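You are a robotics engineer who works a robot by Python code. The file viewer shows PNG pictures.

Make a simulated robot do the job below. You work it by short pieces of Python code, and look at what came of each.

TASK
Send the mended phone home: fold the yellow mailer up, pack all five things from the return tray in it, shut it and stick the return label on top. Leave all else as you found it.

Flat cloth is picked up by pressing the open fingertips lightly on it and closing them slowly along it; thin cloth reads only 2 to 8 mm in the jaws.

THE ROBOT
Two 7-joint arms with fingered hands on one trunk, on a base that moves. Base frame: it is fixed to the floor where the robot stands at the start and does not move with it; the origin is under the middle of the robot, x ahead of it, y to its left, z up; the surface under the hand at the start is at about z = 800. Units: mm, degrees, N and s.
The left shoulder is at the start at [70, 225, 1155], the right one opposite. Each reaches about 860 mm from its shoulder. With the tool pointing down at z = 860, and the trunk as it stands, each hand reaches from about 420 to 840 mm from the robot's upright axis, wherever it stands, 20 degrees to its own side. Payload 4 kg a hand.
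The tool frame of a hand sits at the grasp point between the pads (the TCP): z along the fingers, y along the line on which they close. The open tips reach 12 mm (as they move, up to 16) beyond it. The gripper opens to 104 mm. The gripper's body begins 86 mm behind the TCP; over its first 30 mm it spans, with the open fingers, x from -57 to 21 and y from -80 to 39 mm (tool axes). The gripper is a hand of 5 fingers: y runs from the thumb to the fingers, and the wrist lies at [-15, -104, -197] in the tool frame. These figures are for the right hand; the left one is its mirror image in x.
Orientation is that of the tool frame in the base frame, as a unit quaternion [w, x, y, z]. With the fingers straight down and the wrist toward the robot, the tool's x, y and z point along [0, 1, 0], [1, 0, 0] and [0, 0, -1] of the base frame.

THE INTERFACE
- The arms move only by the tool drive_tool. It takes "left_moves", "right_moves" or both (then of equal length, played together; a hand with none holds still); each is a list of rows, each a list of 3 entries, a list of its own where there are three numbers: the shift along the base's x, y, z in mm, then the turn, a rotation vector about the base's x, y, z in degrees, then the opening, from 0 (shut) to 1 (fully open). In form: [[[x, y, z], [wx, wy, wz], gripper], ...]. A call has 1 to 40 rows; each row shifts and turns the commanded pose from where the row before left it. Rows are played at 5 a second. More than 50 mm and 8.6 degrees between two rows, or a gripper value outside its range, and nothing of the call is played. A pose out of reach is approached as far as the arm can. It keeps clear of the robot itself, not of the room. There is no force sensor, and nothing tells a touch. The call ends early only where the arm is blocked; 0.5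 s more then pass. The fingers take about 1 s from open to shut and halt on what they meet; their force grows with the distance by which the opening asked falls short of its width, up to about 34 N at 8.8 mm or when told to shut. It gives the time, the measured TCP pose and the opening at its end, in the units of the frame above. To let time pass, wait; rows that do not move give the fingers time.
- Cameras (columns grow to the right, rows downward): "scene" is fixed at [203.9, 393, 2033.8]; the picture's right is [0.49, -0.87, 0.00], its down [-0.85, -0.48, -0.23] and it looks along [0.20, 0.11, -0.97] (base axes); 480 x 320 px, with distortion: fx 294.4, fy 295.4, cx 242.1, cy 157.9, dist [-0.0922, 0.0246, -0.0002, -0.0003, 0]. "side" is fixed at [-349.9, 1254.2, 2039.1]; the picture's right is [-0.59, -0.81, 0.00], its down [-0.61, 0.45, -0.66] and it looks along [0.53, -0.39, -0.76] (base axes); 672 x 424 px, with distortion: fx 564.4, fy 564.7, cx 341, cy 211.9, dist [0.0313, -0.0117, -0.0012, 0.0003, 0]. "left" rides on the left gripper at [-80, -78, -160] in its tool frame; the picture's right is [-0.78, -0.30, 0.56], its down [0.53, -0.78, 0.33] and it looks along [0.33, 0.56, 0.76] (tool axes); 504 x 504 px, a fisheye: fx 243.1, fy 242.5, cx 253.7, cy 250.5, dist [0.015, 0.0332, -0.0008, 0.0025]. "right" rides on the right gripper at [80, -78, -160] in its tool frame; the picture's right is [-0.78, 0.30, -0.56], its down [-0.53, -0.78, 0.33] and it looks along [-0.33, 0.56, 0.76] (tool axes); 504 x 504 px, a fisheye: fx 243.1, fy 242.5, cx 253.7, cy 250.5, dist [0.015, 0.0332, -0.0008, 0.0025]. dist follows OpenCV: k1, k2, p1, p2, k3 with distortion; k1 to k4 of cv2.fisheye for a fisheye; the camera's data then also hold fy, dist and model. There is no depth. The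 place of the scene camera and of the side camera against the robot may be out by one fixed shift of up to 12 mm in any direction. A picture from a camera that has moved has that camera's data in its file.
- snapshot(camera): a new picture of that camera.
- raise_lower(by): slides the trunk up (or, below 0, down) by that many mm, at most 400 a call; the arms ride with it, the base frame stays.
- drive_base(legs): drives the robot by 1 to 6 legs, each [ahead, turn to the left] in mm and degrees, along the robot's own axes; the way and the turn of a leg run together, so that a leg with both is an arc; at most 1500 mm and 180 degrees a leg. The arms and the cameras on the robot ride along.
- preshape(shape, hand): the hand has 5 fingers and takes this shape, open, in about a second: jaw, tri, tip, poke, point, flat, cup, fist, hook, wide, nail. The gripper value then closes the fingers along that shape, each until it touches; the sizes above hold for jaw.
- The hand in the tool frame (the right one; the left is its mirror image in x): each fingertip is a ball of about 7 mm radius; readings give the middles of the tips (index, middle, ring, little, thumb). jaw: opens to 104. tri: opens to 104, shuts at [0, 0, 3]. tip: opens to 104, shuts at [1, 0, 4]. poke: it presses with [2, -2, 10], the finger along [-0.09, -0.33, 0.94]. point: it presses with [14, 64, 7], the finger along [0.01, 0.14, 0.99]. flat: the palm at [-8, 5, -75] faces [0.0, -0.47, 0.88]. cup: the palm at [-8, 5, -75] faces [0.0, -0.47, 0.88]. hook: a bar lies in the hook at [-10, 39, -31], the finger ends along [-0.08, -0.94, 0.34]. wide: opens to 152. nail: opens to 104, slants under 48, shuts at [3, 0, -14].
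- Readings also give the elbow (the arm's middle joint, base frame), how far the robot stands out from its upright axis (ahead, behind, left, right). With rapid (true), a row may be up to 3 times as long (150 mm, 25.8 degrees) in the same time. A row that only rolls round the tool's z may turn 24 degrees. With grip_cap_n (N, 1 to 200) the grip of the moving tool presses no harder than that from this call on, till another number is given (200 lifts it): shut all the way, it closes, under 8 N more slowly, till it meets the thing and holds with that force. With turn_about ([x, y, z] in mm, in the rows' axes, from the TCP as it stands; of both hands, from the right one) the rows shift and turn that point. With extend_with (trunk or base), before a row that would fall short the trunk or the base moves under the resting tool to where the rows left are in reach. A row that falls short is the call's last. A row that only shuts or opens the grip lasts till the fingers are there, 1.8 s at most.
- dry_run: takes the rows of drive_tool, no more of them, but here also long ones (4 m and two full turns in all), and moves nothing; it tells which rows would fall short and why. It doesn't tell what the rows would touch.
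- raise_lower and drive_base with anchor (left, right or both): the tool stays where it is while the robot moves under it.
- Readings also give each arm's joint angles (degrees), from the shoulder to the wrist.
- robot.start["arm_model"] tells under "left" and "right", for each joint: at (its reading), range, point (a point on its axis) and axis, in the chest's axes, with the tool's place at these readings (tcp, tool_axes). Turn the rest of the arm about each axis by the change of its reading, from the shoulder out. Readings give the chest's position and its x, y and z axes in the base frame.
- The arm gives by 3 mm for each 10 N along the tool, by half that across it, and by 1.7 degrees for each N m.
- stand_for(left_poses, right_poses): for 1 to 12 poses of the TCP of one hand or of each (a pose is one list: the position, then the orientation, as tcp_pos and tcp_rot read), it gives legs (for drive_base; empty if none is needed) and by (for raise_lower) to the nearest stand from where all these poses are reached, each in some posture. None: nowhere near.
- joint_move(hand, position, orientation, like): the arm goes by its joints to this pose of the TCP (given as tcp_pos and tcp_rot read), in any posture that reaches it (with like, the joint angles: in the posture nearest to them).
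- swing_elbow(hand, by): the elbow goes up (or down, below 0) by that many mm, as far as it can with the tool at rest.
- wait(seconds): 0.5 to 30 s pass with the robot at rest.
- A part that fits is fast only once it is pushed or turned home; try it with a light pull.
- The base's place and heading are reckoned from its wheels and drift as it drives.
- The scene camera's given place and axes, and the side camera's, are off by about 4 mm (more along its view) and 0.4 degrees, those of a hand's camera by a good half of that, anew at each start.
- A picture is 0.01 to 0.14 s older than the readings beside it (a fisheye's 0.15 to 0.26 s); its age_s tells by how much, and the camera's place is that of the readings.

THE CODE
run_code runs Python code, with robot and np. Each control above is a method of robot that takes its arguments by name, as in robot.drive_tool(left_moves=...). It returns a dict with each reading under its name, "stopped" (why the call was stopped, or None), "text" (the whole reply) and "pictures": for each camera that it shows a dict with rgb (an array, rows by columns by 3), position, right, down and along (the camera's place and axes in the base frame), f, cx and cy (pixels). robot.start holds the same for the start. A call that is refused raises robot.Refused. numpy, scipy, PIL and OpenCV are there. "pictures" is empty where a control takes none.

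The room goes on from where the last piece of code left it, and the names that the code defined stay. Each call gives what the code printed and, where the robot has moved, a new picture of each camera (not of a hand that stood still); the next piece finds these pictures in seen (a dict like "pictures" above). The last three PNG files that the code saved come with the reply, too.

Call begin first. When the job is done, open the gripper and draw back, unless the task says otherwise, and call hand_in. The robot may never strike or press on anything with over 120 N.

Request:
begin()

```text
The code runs in /workdir/runs/start0.
t: 0.0
left_tcp_pos: [436.4, 451.3, 1024.8]
left_tcp_rot: [0.0, 0.707, 0.707, 0.0]
left_width: 103.4
left_shape: jaw
left_fingertips: [[-5.5, 58.0, 3.1], [11.5, 59.8, 3.9], [28.5, 59.8, 0.1], [43.5, 57.3, -19.4], [-0.2, -59.5, 2.3]]
left_joint angles: [9.7, 60.7, 26.9, 118.6, 65.5, -99.0, 13.0]
left_elbow: [113.1, 517.8, 1006.8]
right_tcp_pos: [504.4, 73.7, 1095.5]
right_tcp_rot: [0.0, 0.707, 0.707, 0.0]
right_width: 103.6
right_shape: jaw
right_fingertips: [[5.9, 58.0, 2.9], [-11.2, 58.7, 4.1], [-28.2, 58.8, -0.1], [-43.6, 56.9, -19.4], [0.1, -58.9, 2.7]]
right_joint angles: [105.7, 7.5, -82.2, 96.6, -110.6, 96.9, -93.6]
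right_elbow: [385.8, -248.5, 1245.9]
trunk travel left (down, up): [-650.0, 290.0]
robot x, y, heading: [1.2, 1.6, -0.2]
stands out: [580.0, 270.0, 590.0, 308.0]
chest position: [-0.2, 0.6, 1154.4]
chest axes: [[1.0, 0.0, -0.0002], [0.0, 1.0, -0.0002], [0.0002, 0.0002, 1.0]]
at 0 s; pictures: scene, right, left, side
```

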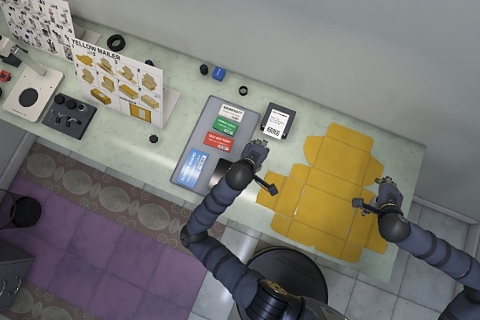

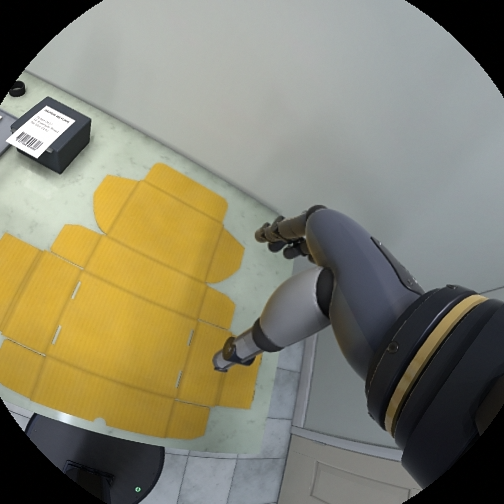

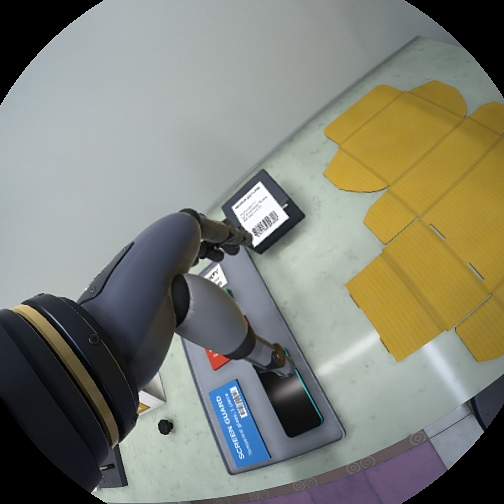

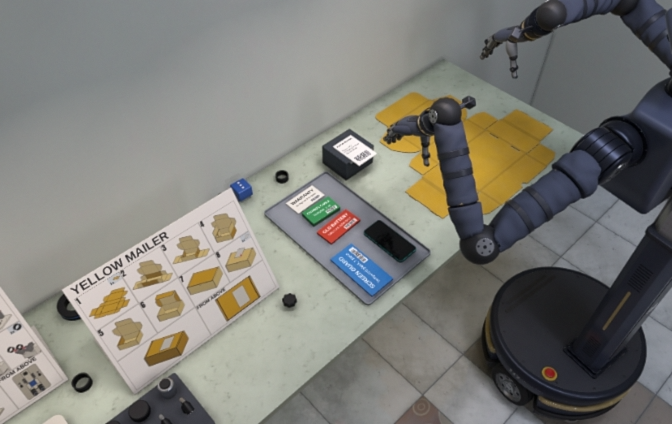

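```python
import cv2, os
from PIL import Image
print(robot.start.keys())
P=robot.start['pictures']
for k,v in P.items():
    print(k,{a:(b if a!='rgb' else b.shape) for a,b in v.items()})
def up(img,box,s,name):
    x0,y0,x1,y1=box
    im=Image.fromarray(img).crop(box).resize((int((x1-x0)*s),int((y1-y0)*s)),Image.LANCZOS)
    im.save(name)
up(P['side']['rgb'],(50,180,300,400),5,'a.png')
up(P['scene']['rgb'],(150,60,440,300),4,'b.png')
up(P['side']['rgb'],(250,80,570,320),4,'c.png')
print(robot.start['arm_model'])
print(os.listdir('.'))
```

```text
dict_keys(['stopped', 'text', 't', 'left_tcp_pos', 'left_tcp_rot', 'left_width', 'left_shape', 'left_fingertips', 'left_joint angles', 'left_elbow', 'right_tcp_pos', 'right_tcp_rot', 'right_width', 'right_shape', 'right_fingertips', 'right_joint angles', 'right_elbow', 'trunk travel left (down, up)', 'robot x, y, heading', 'stands out', 'chest position', 'chest axes', 'pictures', 'arm_model'])
scene {'position': array([ 203.9,  393. , 2033.8]), 'right': array([ 0.4918, -0.8707,  0.    ]), 'down': array([-0.8471, -0.4785, -0.2312]), 'along': array([ 0.2013,  0.1137, -0.9729]), 'f': 294.4, 'cx': 242.1, 'cy': 157.9, 'fy': 295.4, 'dist': array([-0.0922,  0.0246, -0.0002, -0.0003,  0.    ]), 'model': 'radial', 'age_s': 0.094, 'rgb': (320, 480, 3)}
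right {'position': array([ 425.7,  153.1, 1255.2]), 'right': array([ 0.2952, -0.7761,  0.5572]), 'down': array([-0.778 , -0.5338, -0.3313]), 'along': array([ 0.5546, -0.3358, -0.7614]), 'f': 243.1, 'cx': 253.7, 'cy': 250.5, 'fy': 242.5, 'dist': array([ 0.015 ,  0.0332, -0.0008,  0.0025]), 'model': 'fisheye', 'age_s': 0.187, 'rgb': (504, 504, 3)}
left {'position': array([ 357. ,  368.5, 1183.8]), 'right': array([-0.2961, -0.7761, -0.5567]), 'down': array([-0.7774,  0.5344, -0.3317]), 'along': array([ 0.555 ,  0.3346, -0.7617]), 'f': 243.1, 'cx': 253.7, 'cy': 250.5, 'fy': 242.5, 'dist': array([ 0.015 ,  0.0332, -0.0008,  0.0025]), 'model': 'fisheye', 'age_s': 0.246, 'rgb': (504, 504, 3)}
side {'position': array([-349.9, 1254.2, 2039.1]), 'right': array([-0.5896, -0.8077,  0.    ]), 'down': array([-0.61  ,  0.4453, -0.6554]), 'along': array([ 0.5294, -0.3865, -0.7552]), 'f': 564.4, 'cx': 341.0, 'cy': 211.9, 'fy': 564.7, 'dist': array([ 0.0313, -0.0117, -0.0012,  0.0003,  0.    ]), 'model': 'radial', 'age_s': 0.072, 'rgb': (424, 672, 3)}
{'left': {'at': [9.73, 60.72, 26.85, 118.55, 65.5, -98.99, 13.05], 'range': [[-66.0, 170.0], [-23.0, 147.0], [-147.0, 147.0], [2.0, 144.0], [-164.0, 164.0], [-115.0, 115.0], [-172.0, 172.0]], 'point': [[69.8, 154.8, 0.1], [69.8, 224.8, 0.1], [78.0, 311.1, -47.6], [113.4, 517.1, -148.1], [189.5, 512.4, -81.5], [331.6, 465.3, 66.8], [364.7, 465.3, 22.9]], 'axis': [[0.0, -1.0, -0.0002], [0.9856, 0.0, 0.1691], [-0.0827, -0.8724, 0.4818], [0.5768, -0.4361, -0.6907], [-0.6743, 0.2231, -0.704], [-0.1803, -0.9742, -0.136], [-0.6019, 0.0, 0.7985]], 'slides': [False, False, False, False, False, False, False], 'tcp': [436.1, 450.3, -130.4], 'tool_axes': [[0.0, 1.0, 0.0001], [1.0, 0.0, 0.0002], [0.0002, 0.0001, -1.0]]}, 'right': {'at': [105.68, 7.49, -82.22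, 96.58, -110.57, 96.89, -93.6], 'range': [[-66.0, 170.0], [-23.0, 147.0], [-147.0, 147.0], [2.0, 144.0], [-164.0, 164.0], [-115.0, 115.0], [-172.0, 172.0]], 'point': [[69.8, -155.2, 0.0], [69.8, -225.2, 0.0], [164.3, -238.2, 26.6], [386.6, -248.7, 91.8], [403.5, -150.7, 110.8], [398.9, 58.1, 138.9], [432.0, 58.1, 95.0]], 'axis': [[0.0, -1.0, -0.0002], [0.2704, 0.0002, -0.9628], [0.9545, -0.1305, 0.268], [-0.2849, -0.1343, 0.9491], [-0.0221, 0.9908, 0.1336], [-0.7971, 0.0632, -0.6005], [0.6017, 0.0, -0.7987]], 'slides': [False, False, False, False, False, False, False], 'tcp': [503.3, 73.2, -58.3], 'tool_axes': [[0.0003, 1.0, 0.0003], [1.0, -0.0003, -0.0001], [-0.0001, 0.0003, -1.0]]}}
['now.json', '.link', '.new', 'a.png', '.mark', 'c.png', '.shown', 'printed.txt', 'pics', 'b.png']
at 0 s; pictures: a.png, b.png, c.png
```

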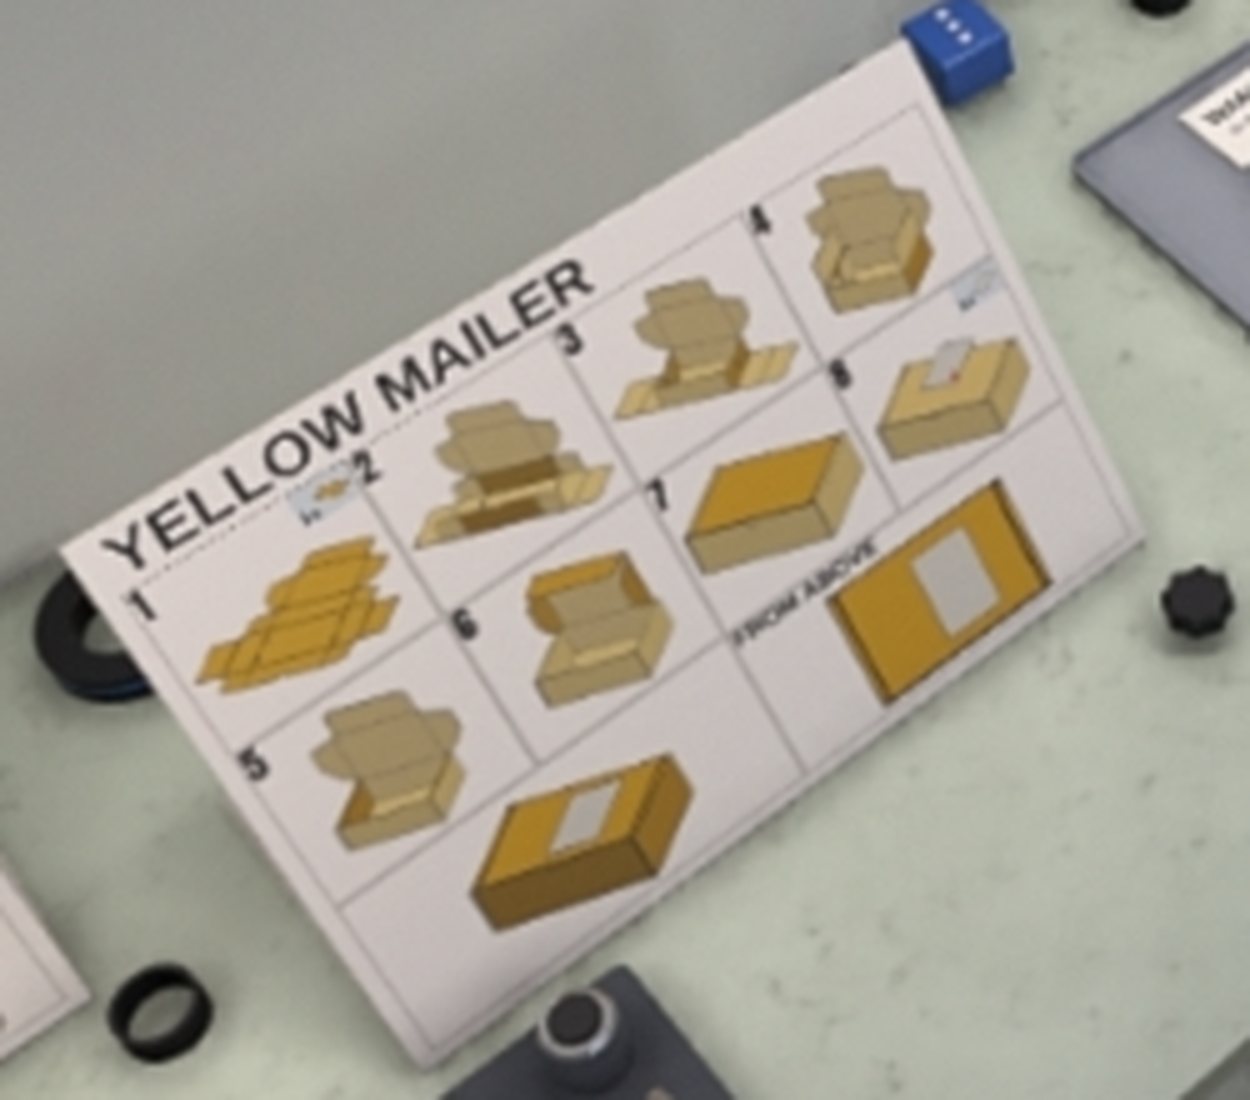

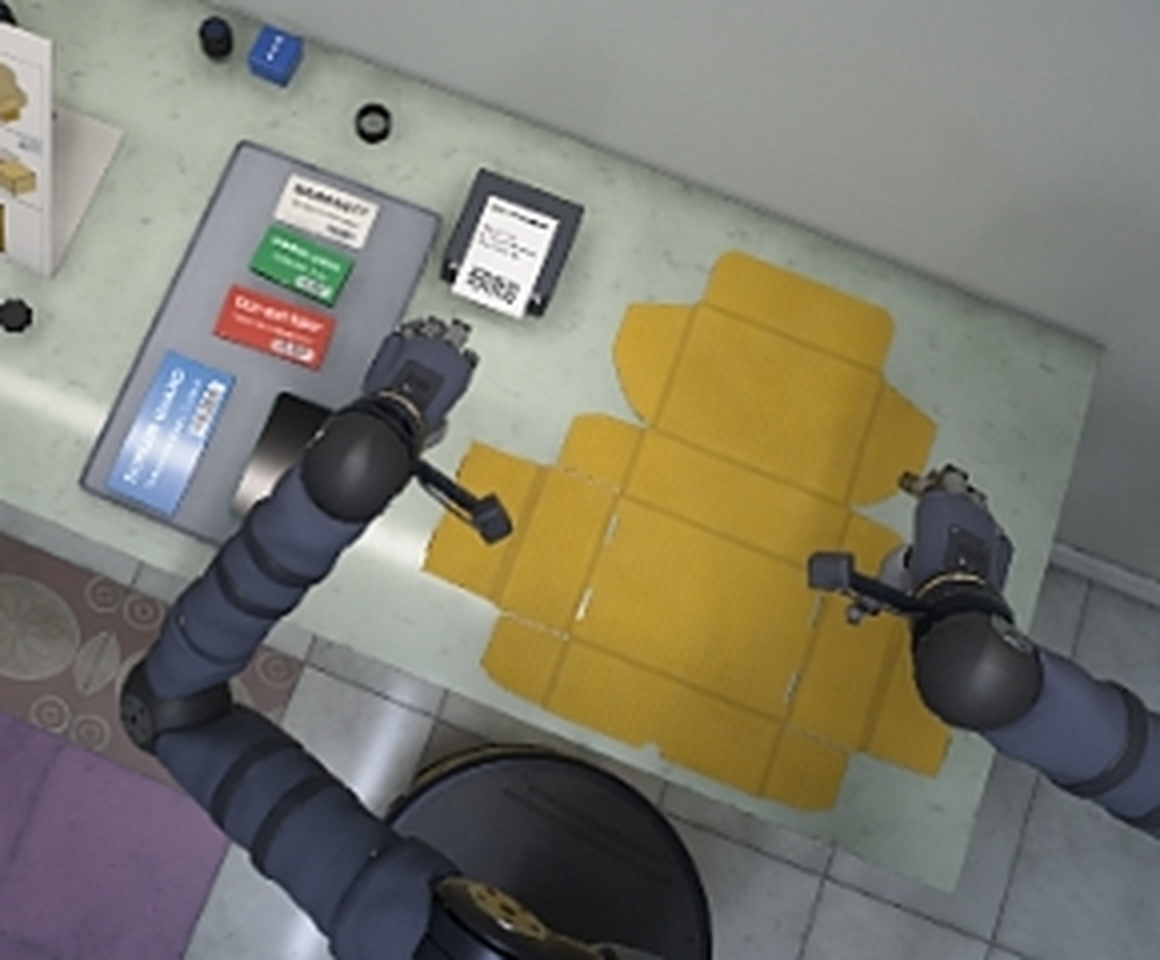

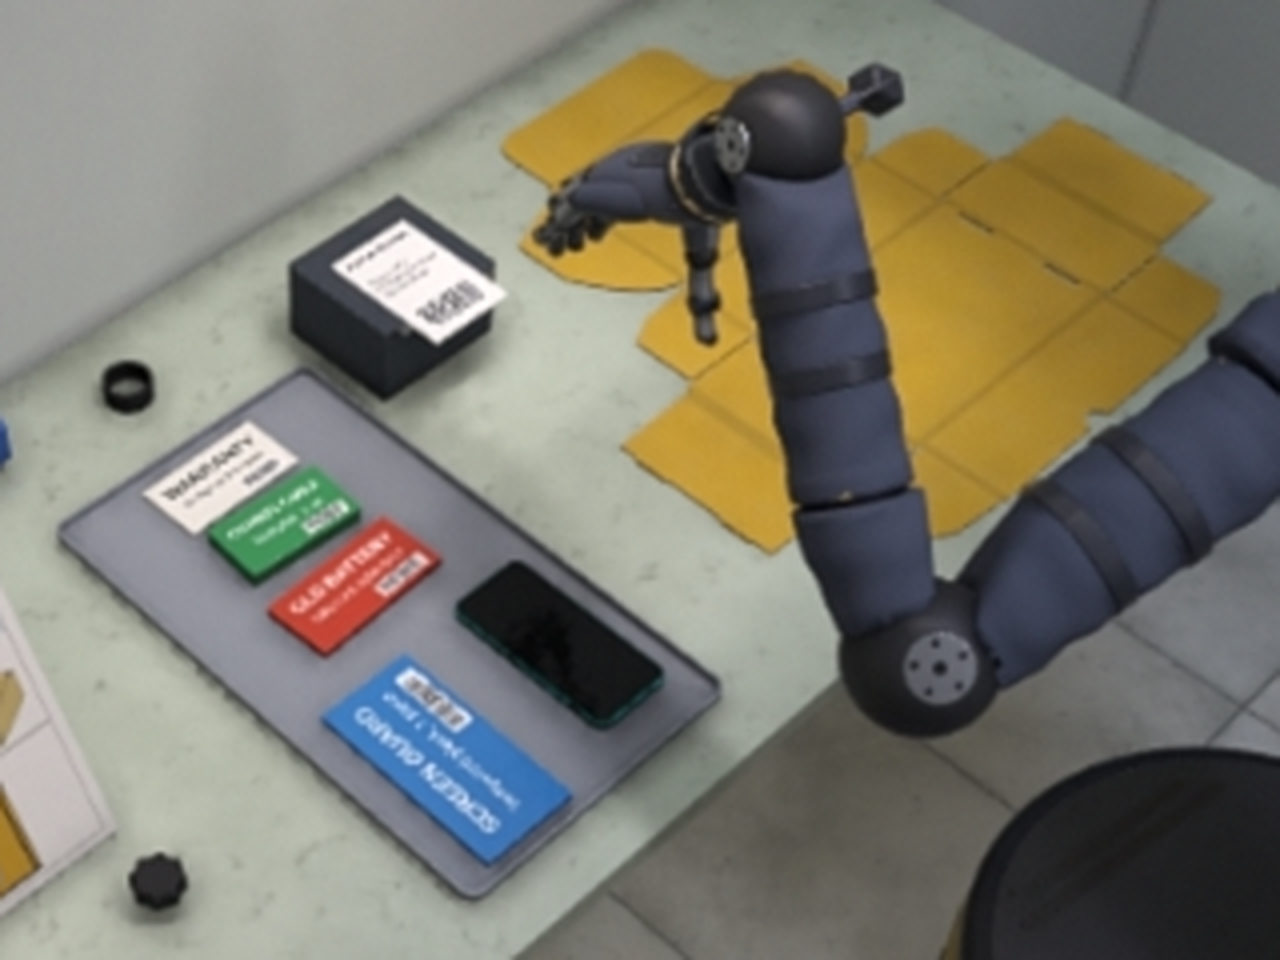

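```python
import cv2, time
from PIL import Image, ImageDraw, ImageFont
from scipy.spatial.transform import Rotation as Rot
np.set_printoptions(precision=1,suppress=True,linewidth=160)
def proj(cam,pts):
    pts=np.asarray(pts,float); sh=pts.shape[:-1]; p=pts.reshape(-1,3)-cam['position']
    X=p@cam['right'];Y=p@cam['down'];Z=p@cam['along']
    d=cam['dist']
    if cam['model']=='fisheye':
        r=np.hypot(X,Y)+1e-12; th=np.arctan2(r,Z)
        td=th*(1+d[0]*th**2+d[1]*th**4+d[2]*th**6+d[3]*th**8)
        u=X/r*td;v=Y/r*td
    else:
        Z=np.where(Z<1,1,Z)
        x=X/Z;y=Y/Z;r2=x*x+y*y
        k=1+d[0]*r2+d[1]*r2**2+d[4]*r2**3
        u=x*k+2*d[2]*x*y+d[3]*(r2+2*x*x); v=y*k+d[2]*(r2+2*y*y)+2*d[3]*x*y
    return np.stack([u*cam['f']+cam['cx'],v*cam['fy']+cam['cy']],-1).reshape(sh+(2,))
def ray(cam,uv):
    K=np.array([[cam['f'],0,cam['cx']],[0,cam['fy'],cam['cy']],[0,0,1]])
    if cam['model']=='fisheye':
        u=(uv[0]-cam['cx'])/cam['f'];v=(uv[1]-cam['cy'])/cam['fy'];td=np.hypot(u,v)+1e-12;th=td;d=cam['dist']
        for i in range(30):
            f=th*(1+d[0]*th**2+d[1]*th**4+d[2]*th**6+d[3]*th**8)-td
            th-=f/(1+3*d[0]*th**2+5*d[1]*th**4+7*d[2]*th**6+9*d[3]*th**8)
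        c=np.array([u/td*np.sin(th),v/td*np.sin(th),np.cos(th)])
    else:
        p=cv2.undistortPoints(np.array([[uv]],float),K,np.array(cam['dist']))[0,0]; c=np.array([p[0],p[1],1])
    r=c[0]*cam['right']+c[1]*cam['down']+c[2]*cam['along']
    return r/np.linalg.norm(r)
def hit(cam,uv,z=800):
    r=ray(cam,uv); return cam['position']+r*(z-cam['position'][2])/r[2]
def tri(obs):
    A=np.zeros((3,3));b=np.zeros(3)
    for cam,uv in obs:
        r=ray(cam,uv);M=np.eye(3)-np.outer(r,r);A+=M;b+=M@cam['position']
    p=np.linalg.solve(A,b)
    return p,[float(np.linalg.norm(np.cross(p-c['position'],ray(c,uv)))) for c,uv in obs]
def ortho(cam,xr,yr,z=800,s=2,name=None,grid=50):
    # x up, y left
    H=int((xr[1]-xr[0])*s);W=int((yr[1]-yr[0])*s)
    xs=xr[1]-(np.arange(H)+.5)/s; ys=yr[1]-(np.arange(W)+.5)/s
    G=np.stack([xs[:,None]+0*ys[None],0*xs[:,None]+ys[None],np.full((H,W),float(z))],-1)
    uv=proj(cam,G).astype(np.float32)
    im=cv2.remap(cam['rgb'],uv[...,0],uv[...,1],cv2.INTER_CUBIC)
    if grid:
        im=np.ascontiguousarray(im)
        for x in range(int(np.ceil(xr[0]/grid))*grid,int(xr[1])+1,grid):
            r=int((xr[1]-x)*s); cv2.putText(im,str(x),(2,r-2),0,0.45,(255,0,0),1)
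            for y in range(int(np.ceil(yr[0]/grid))*grid,int(yr[1])+1,grid):
                c=int((yr[1]-y)*s); cv2.drawMarker(im,(c,r),(255,0,0),cv2.MARKER_CROSS,7,1)
        for y in range(int(np.ceil(yr[0]/grid))*grid,int(yr[1])+1,grid):
            c=int((yr[1]-y)*s); cv2.putText(im,str(y),(c-12,12),0,0.45,(255,0,0),1)
    if name: Image.fromarray(im).save(name)
    return im
ortho(P['scene'],(200,850),(-150,800),800,1.3,'a.png')
ortho(P['right'],(200,850),(-150,500),800,1.8,'b.png')
ortho(P['side'],(200,850),(-150,800),800,1.3,'c.png')
```

```text
at 0 s; pictures: a.png, b.png, c.png
```

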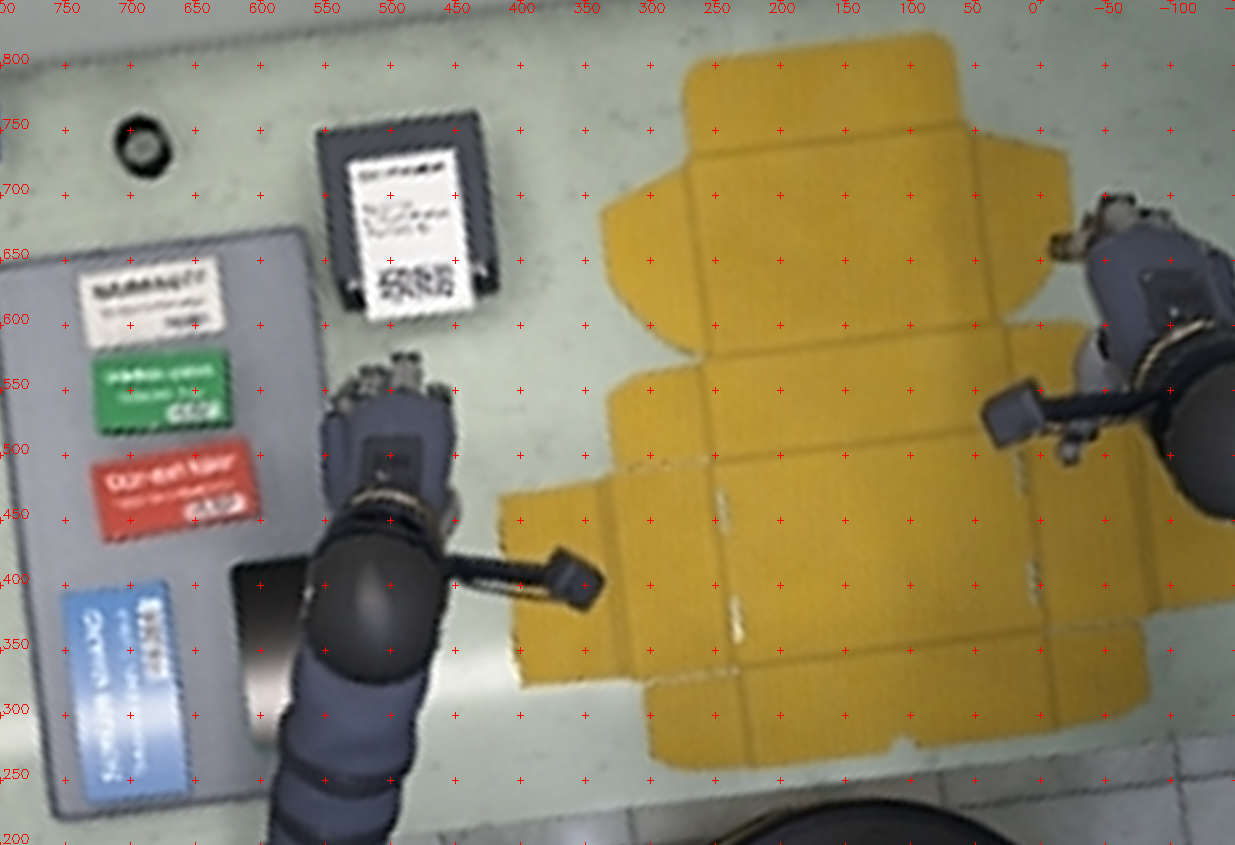

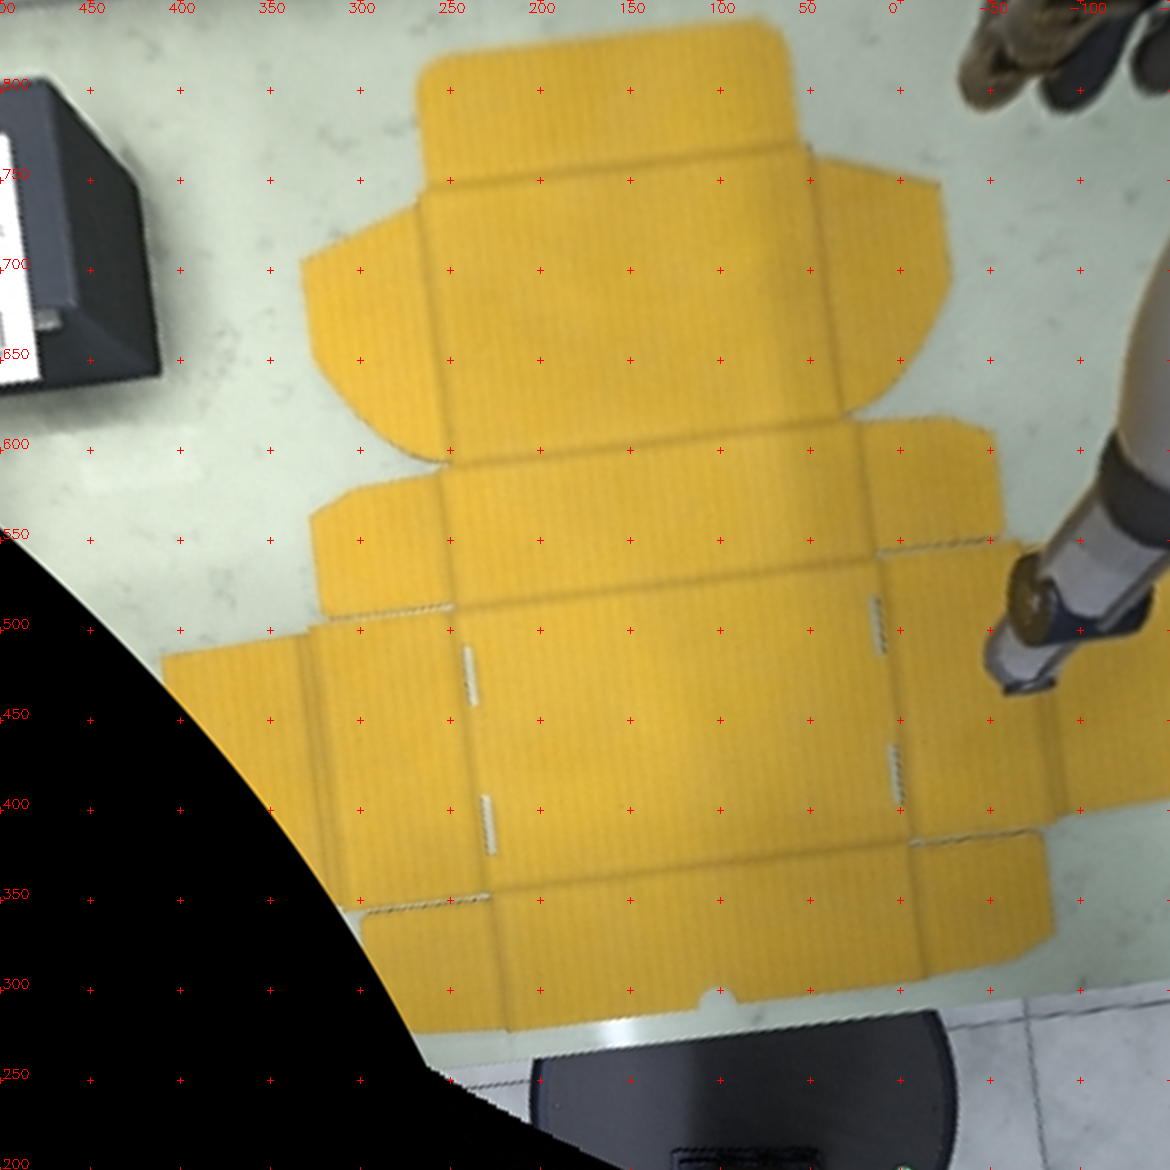

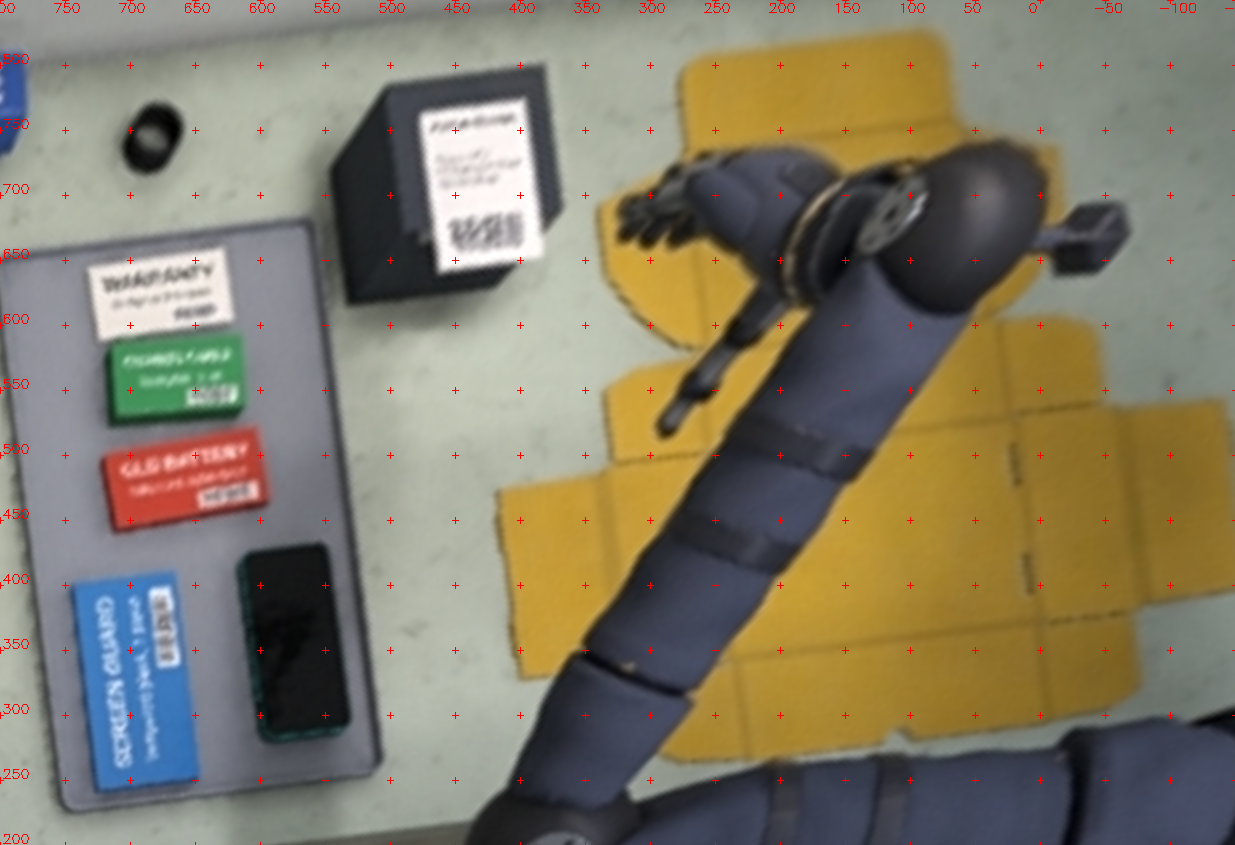

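```python
print([m for m in dir(robot) if not m.startswith('_')])
for a,b in [((73,40),(62,290)),((163,70),(231,188)),((163,128),(278,288))]:
    print(tri([(P['scene'],a),(P['side'],b)]))
up(P['scene']['rgb'],(0,0,240,160),5,'a.png')
up(P['left']['rgb'],(200,50,504,400),3.5,'b.png')
up(P['right']['rgb'],(0,80,320,460),3.2,'c.png')
```

```text
['Refused', 'start']
(array([ 499.9, 1334.3, 1052.3]), [6.763297807301822, 6.763297807302022])
(array([ 548.5,  922.8, 1065.7]), [1.7331944286333087, 1.7331944286334418])
(array([403.2, 908.3, 803. ]), [1.3086619010945775, 1.3086619010946017])
at 0 s; pictures: a.png, b.png, c.png
```

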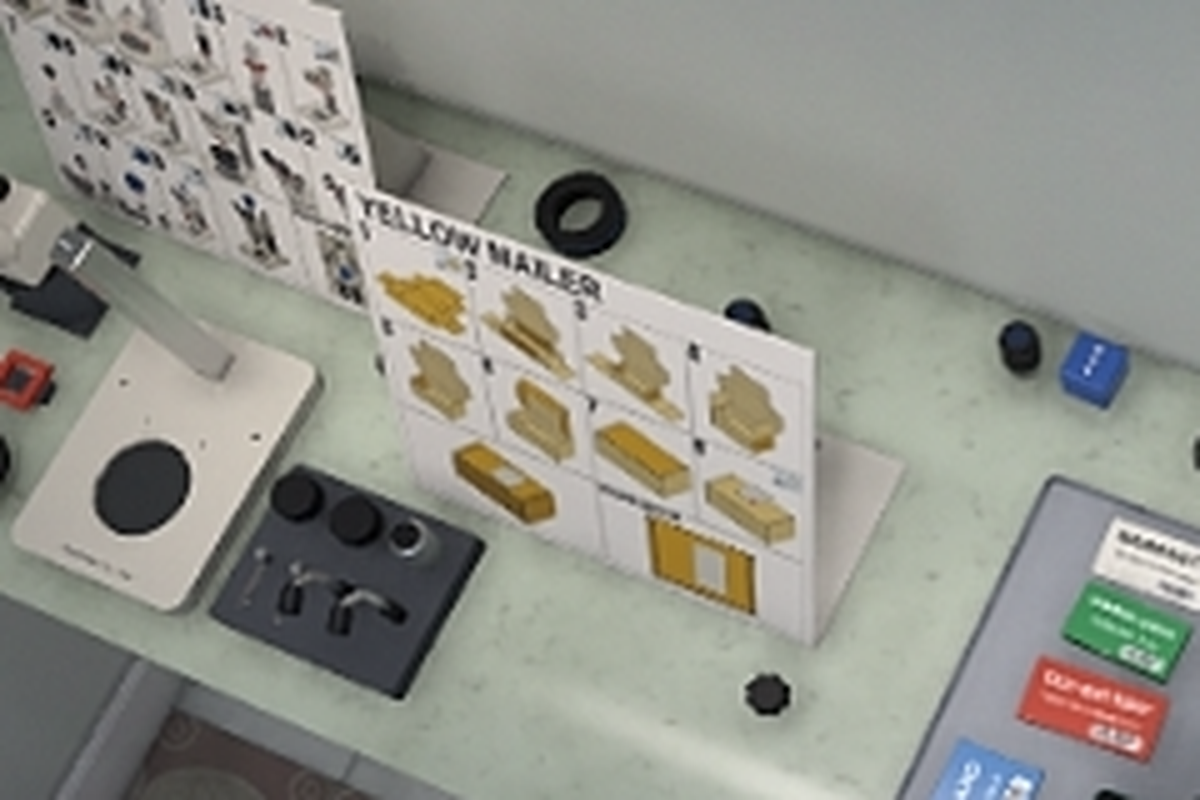

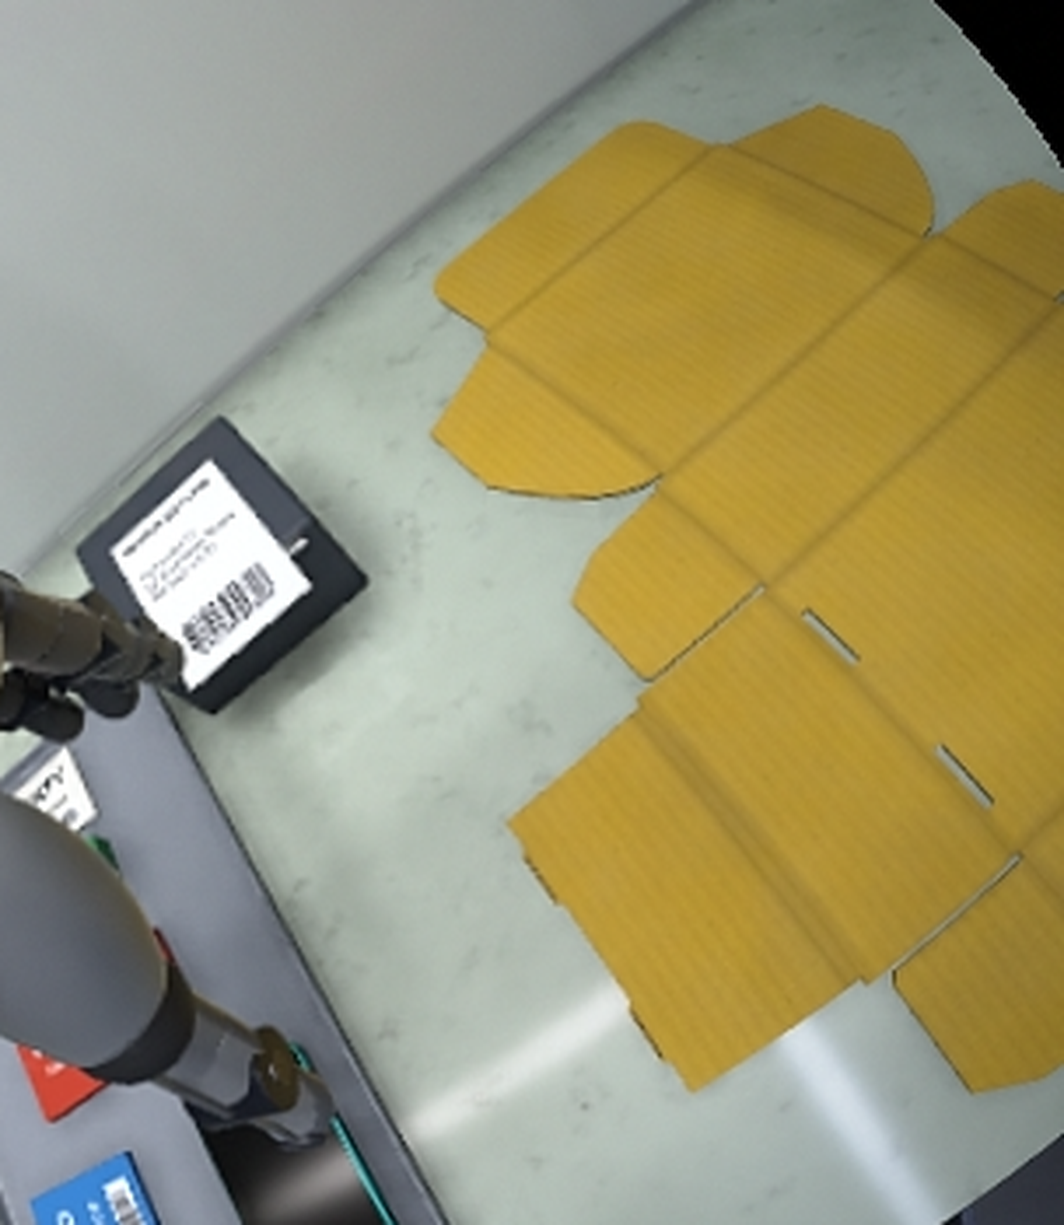

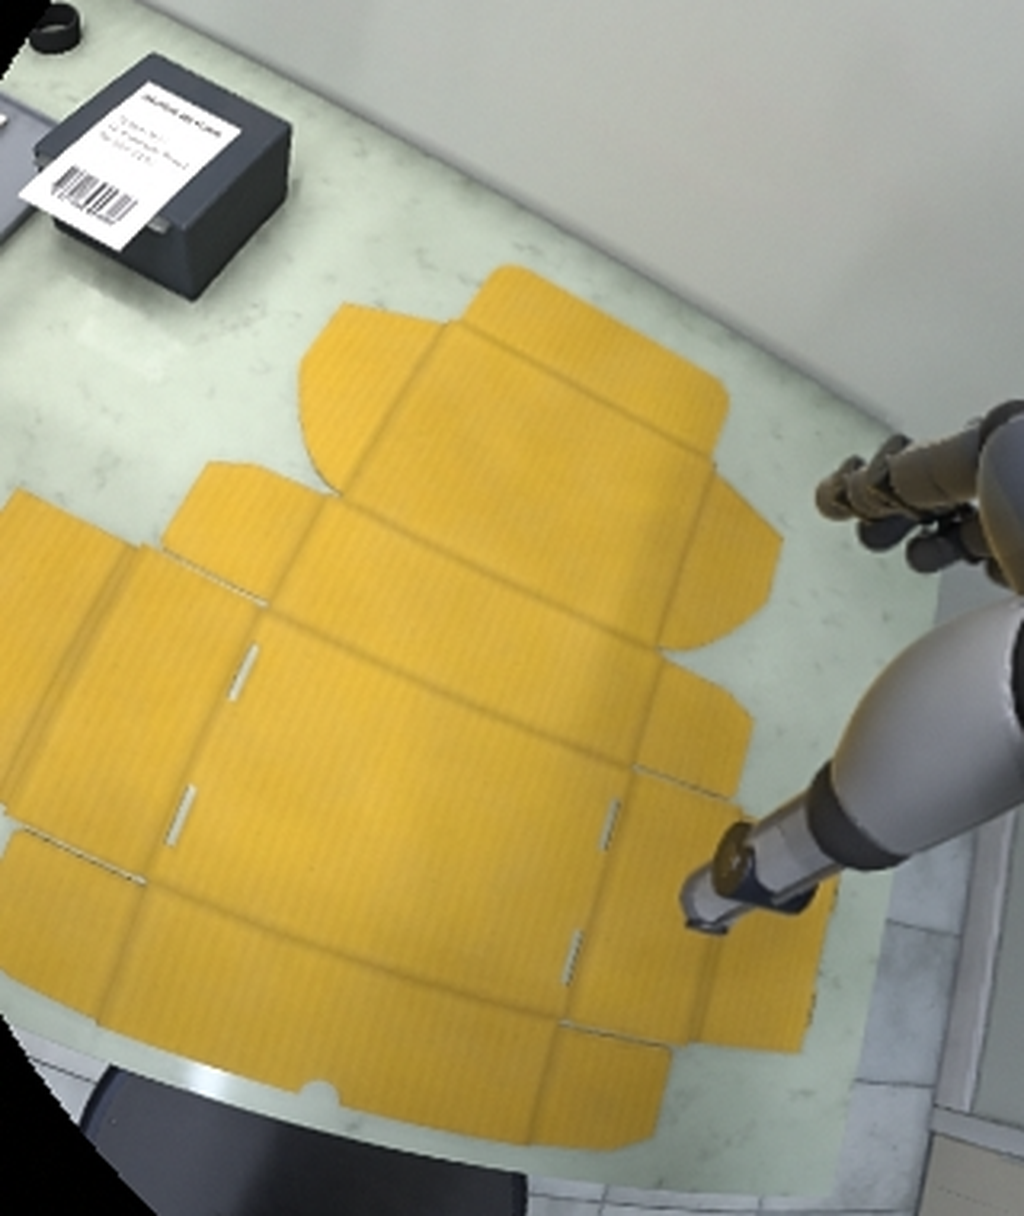

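```python
ST=dict(robot.start)
def q2R(q): return Rot.from_quat([q[1],q[2],q[3],q[0]])
def R2q(R): 
    q=R.as_quat(); return [float(q[3]),float(q[0]),float(q[1]),float(q[2])]
def pose(h): return np.array(ST[h+'_tcp_pos'],float), q2R(ST[h+'_tcp_rot'])
CMD={h:list(pose(h))+[1.0] for h in ('left','right')}
RD=Rot.from_matrix(np.array([[0,1,0],[1,0,0],[0,0,-1]]).T)
def upd(r):
    for k,v in r.items():
        if k!='pictures': ST[k]=v
    if r.get('stopped'): print('STOPPED:',r['stopped'])
    return r
def sync(h=None):
    for k in ([h] if h else ['left','right']):
        p,R=pose(k); CMD[k][0]=p; CMD[k][1]=R
def show():
    for h in ('left','right'):
        p,R=pose(h)
        print(h,p,'err',p-CMD[h][0],'rot err %.1f'%np.degrees((R*CMD[h][1].inv()).magnitude()),'w',ST[h+'_width'],ST[h+'_shape'],'J',np.array(ST[h+'_joint angles']).round(0),'elb',np.array(ST[h+'_elbow']).round(0))
    print('t',ST['t'],'base',ST['robot x, y, heading'],'chest',ST['chest position'])
def nsteps(a,b,step,rstep):
    return max(1,int(np.ceil(max(np.linalg.norm(b[0]-a[0])/step,np.degrees((b[1]*a[1].inv()).magnitude())/rstep)-1e-6)))
def mkrows(L=None,Rr=None,step=30,rstep=7):
    # L, Rr: lists of waypoints (pos,rot,grip), None entries keep
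    W={'left':L,'right':Rr}; W={k:v for k,v in W.items() if v is not None}
    n=max(len(v) for v in W.values())
    cur={h:list(CMD[h]) for h in W}; rows={h:[] for h in W}
    for i in range(n):
        tg={}
        for h in W:
            w=W[h][min(i,len(W[h])-1)]; w=list(w)+[None]*(3-len(w))
            tg[h]=[cur[h][0] if w[0] is None else np.array(w[0],float),cur[h][1] if w[1] is None else w[1],cur[h][2] if w[2] is None else w[2]]
        m=max(nsteps(cur[h],tg[h],step,rstep) for h in W)
        for h in W:
            dp=(tg[h][0]-cur[h][0])/m; dr=np.degrees((tg[h][1]*cur[h][1].inv()).as_rotvec())/m
            for j in range(m):
                g=cur[h][2]+(tg[h][2]-cur[h][2])*(j+1)/m
                rows[h].append([dp.tolist(),dr.tolist(),float(np.clip(g,0,1))])
            cur[h]=tg[h]
    return rows,cur
def play(rows,**kw):
    n=len(next(iter(rows.values()))); r=None
    for i in range(0,n,40):
        r=upd(robot.drive_tool(**{h+'_moves':v[i:i+40] for h,v in rows.items()},**kw))
        if r['stopped']: break
    return r
def go(L=None,R=None,step=30,rstep=7,**kw):
    if isinstance(L,tuple): L=[L]
    if isinstance(R,tuple): R=[R]
    rows,cur=mkrows(L,R,step,rstep)
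    r=play(rows,**kw)
    for h in cur: CMD[h]=cur[h]
    if r['stopped']:
        for h in cur: sync(h)
    return r
def dry(L=None,R=None,step=150,rstep=25):
    if isinstance(L,tuple): L=[L]
    if isinstance(R,tuple): R=[R]
    rows,cur=mkrows(L,R,step,rstep)
    r=robot.dry_run(**{h+'_moves':v for h,v in rows.items()})
    print(r['text']); return r
def rz(a): return Rot.from_euler('z',a,degrees=True)
def ry(a): return Rot.from_euler('y',a,degrees=True)
def rx(a): return Rot.from_euler('x',a,degrees=True)
def snap(c): 
    r=robot.snapshot(camera=c); return r['pictures'][c]
Rl=rz(20)*ry(-25)*RD
print(Rl.apply([0.33,0.56,0.76]), Rl.apply([-80,-78,-160]))
r=dry(L=([330,900,1130],Rl))
print(r.keys())
```

```text
[ 0.7  0.6 -0.5] [-102.6 -122.5  112. ]
every row is in reach
left fingertips at the last pose, as now bent (base frame): [[382.0, 912.0, 1151.0], [378.0, 929.0, 1151.0], [371.0, 944.0, 1155.0], [356.0, 955.0, 1171.0], [280.0, 881.0, 1103.0]]
dict_keys(['stopped', 'text', 'every row is in reach', 'left fingertips at the last pose, as now bent (base frame)', 'pictures'])
at 0 s; pictures: scene, side
```

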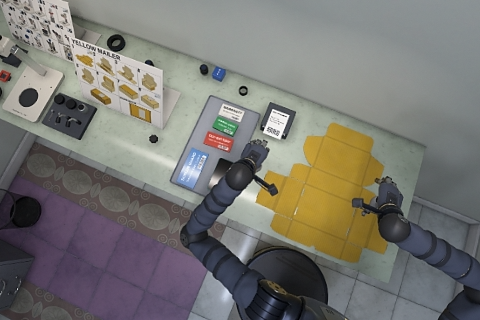

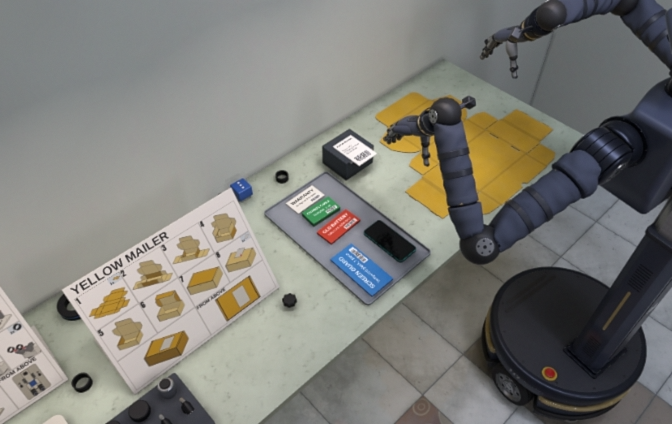

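```python
r=upd(robot.drive_base(legs=[[0,-20],[-160,0],[0,26]]))
sync(); show()
```

```text
left [ 231.4  551.  1024.5] err [0. 0. 0.] rot err 0.0 w 103.7 jaw J [ 10.  61.  27. 119.  66. -99.  13.] elb [ -97.  582. 1008.]
right [ 338.9  184.4 1096.3] err [0. 0. 0.] rot err 0.0 w 103.7 jaw J [ 106.    8.  -82.   96. -111.   97.  -94.] elb [ 259. -150. 1249.]
t 4.0 base [-153.3, 53.9, 6.3] chest [-152.5, 55.3, 1155.2]
at 4 s; pictures: scene, right, left, side
```

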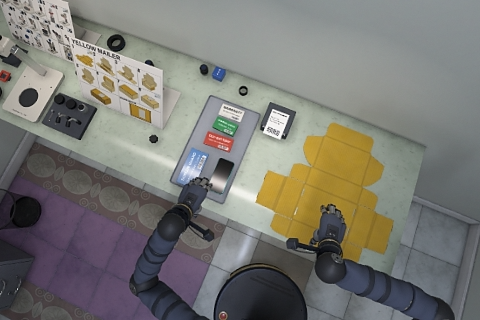

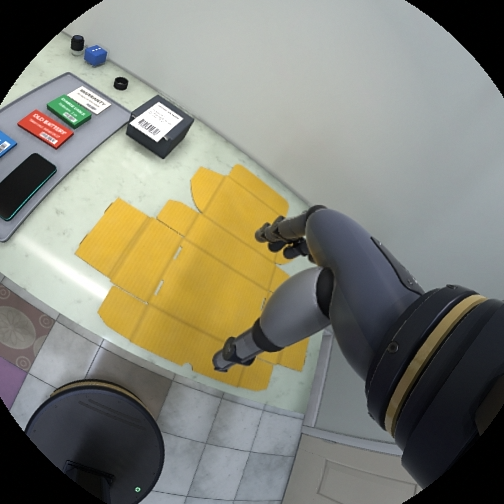

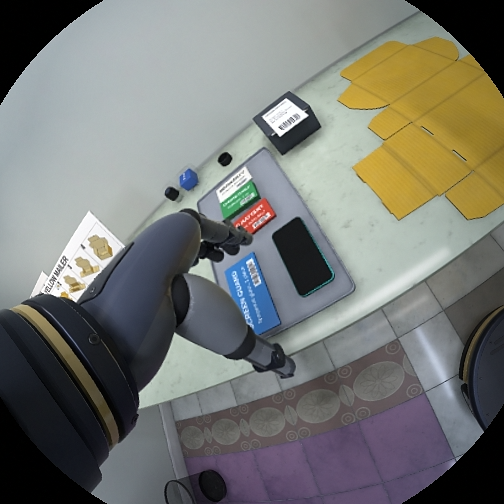

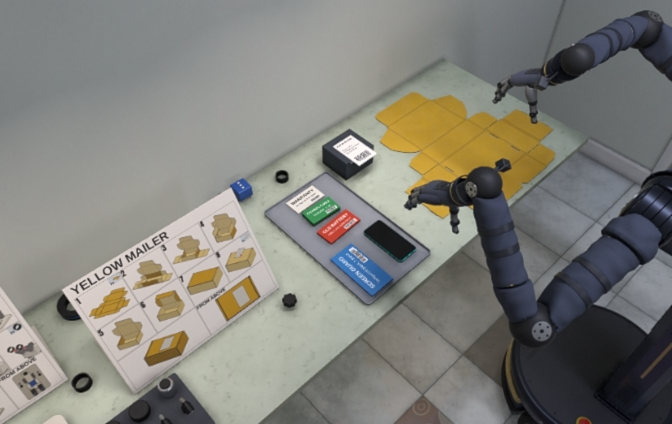

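```python
S0=dict(seen)
ims=[]
def shape(h,s):
    r=upd(robot.preshape(shape=s,hand=h)); CMD[h][2]=1.0; return r
for s in ['nail','point','poke','tip','hook','flat']:
    shape('right',s)
    if s=='nail':
        go(R=(None,None,0.3)); go(R=(None,None,0.3))
    print(s,ST['right_width'],ST['right_fingertips'])
    a=snap('right'); b=snap('side')
    ims.append(np.concatenate([np.array(Image.fromarray(a['rgb']).crop((150,130,450,430)).resize((450,450),Image.LANCZOS)),np.array(Image.fromarray(b['rgb']).crop((470,25,590,145)).resize((450,450),Image.LANCZOS))],0))
Image.fromarray(np.concatenate(ims[:3],1)).save('a.png');Image.fromarray(np.concatenate(ims[3:],1)).save('b.png')
show()
```

```text
nail 31.2 [[1.7, 22.5, -14.4], [-9.0, -4.0, -47.0], [-25.2, -6.9, -55.6], [-36.8, -7.5, -61.9], [2.3, -24.2, -15.1]]
point 95.9 [[14.2, 63.9, -0.6], [-9.3, -6.9, -52.8], [-25.1, -11.7, -56.4], [-37.6, -10.5, -59.9], [17.9, 31.9, -26.8]]
poke 0.0 [[1.6, 0.8, 2.9], [-8.9, -4.3, -44.2], [-24.3, -6.7, -51.9], [-38.4, -8.8, -56.3], [14.2, 2.5, -35.4]]
tip 97.9 [[-0.3, 57.7, 1.8], [-8.7, -4.6, -48.1], [-24.1, -7.5, -54.6], [-37.0, -8.1, -62.1], [0.4, -56.1, 2.1]]
hook 40.1 [[7.6, 34.7, -13.5], [-11.1, 39.0, -7.9], [-28.3, 32.7, -13.5], [-46.1, 25.5, -28.1], [48.4, 48.9, -41.0]]
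flat 95.8 [[11.7, 93.0, -20.7], [-10.8, 101.3, -15.0], [-32.1, 92.9, -18.4], [-53.8, 70.5, -29.5], [40.7, 56.6, -46.6]]
left [ 231.6  551.1 1024.3] err [ 0.2  0.1 -0.2] rot err 0.2 w 103.7 jaw J [ 10.  61.  27. 119.  66. -99.  13.] elb [ -99.  581. 1006.]
right [ 338.7  184.6 1096.3] err [-0.2  0.2  0. ] rot err 0.2 w 95.8 flat J [ 106.    8.  -82.   96. -111.   97.  -94.] elb [ 257. -150. 1247.]
t 13.8 base [-153.3, 53.9, 6.2] chest [-152.7, 55.7, 1155.2]
at 14 s; pictures: scene, right, side, a.png, b.png
```

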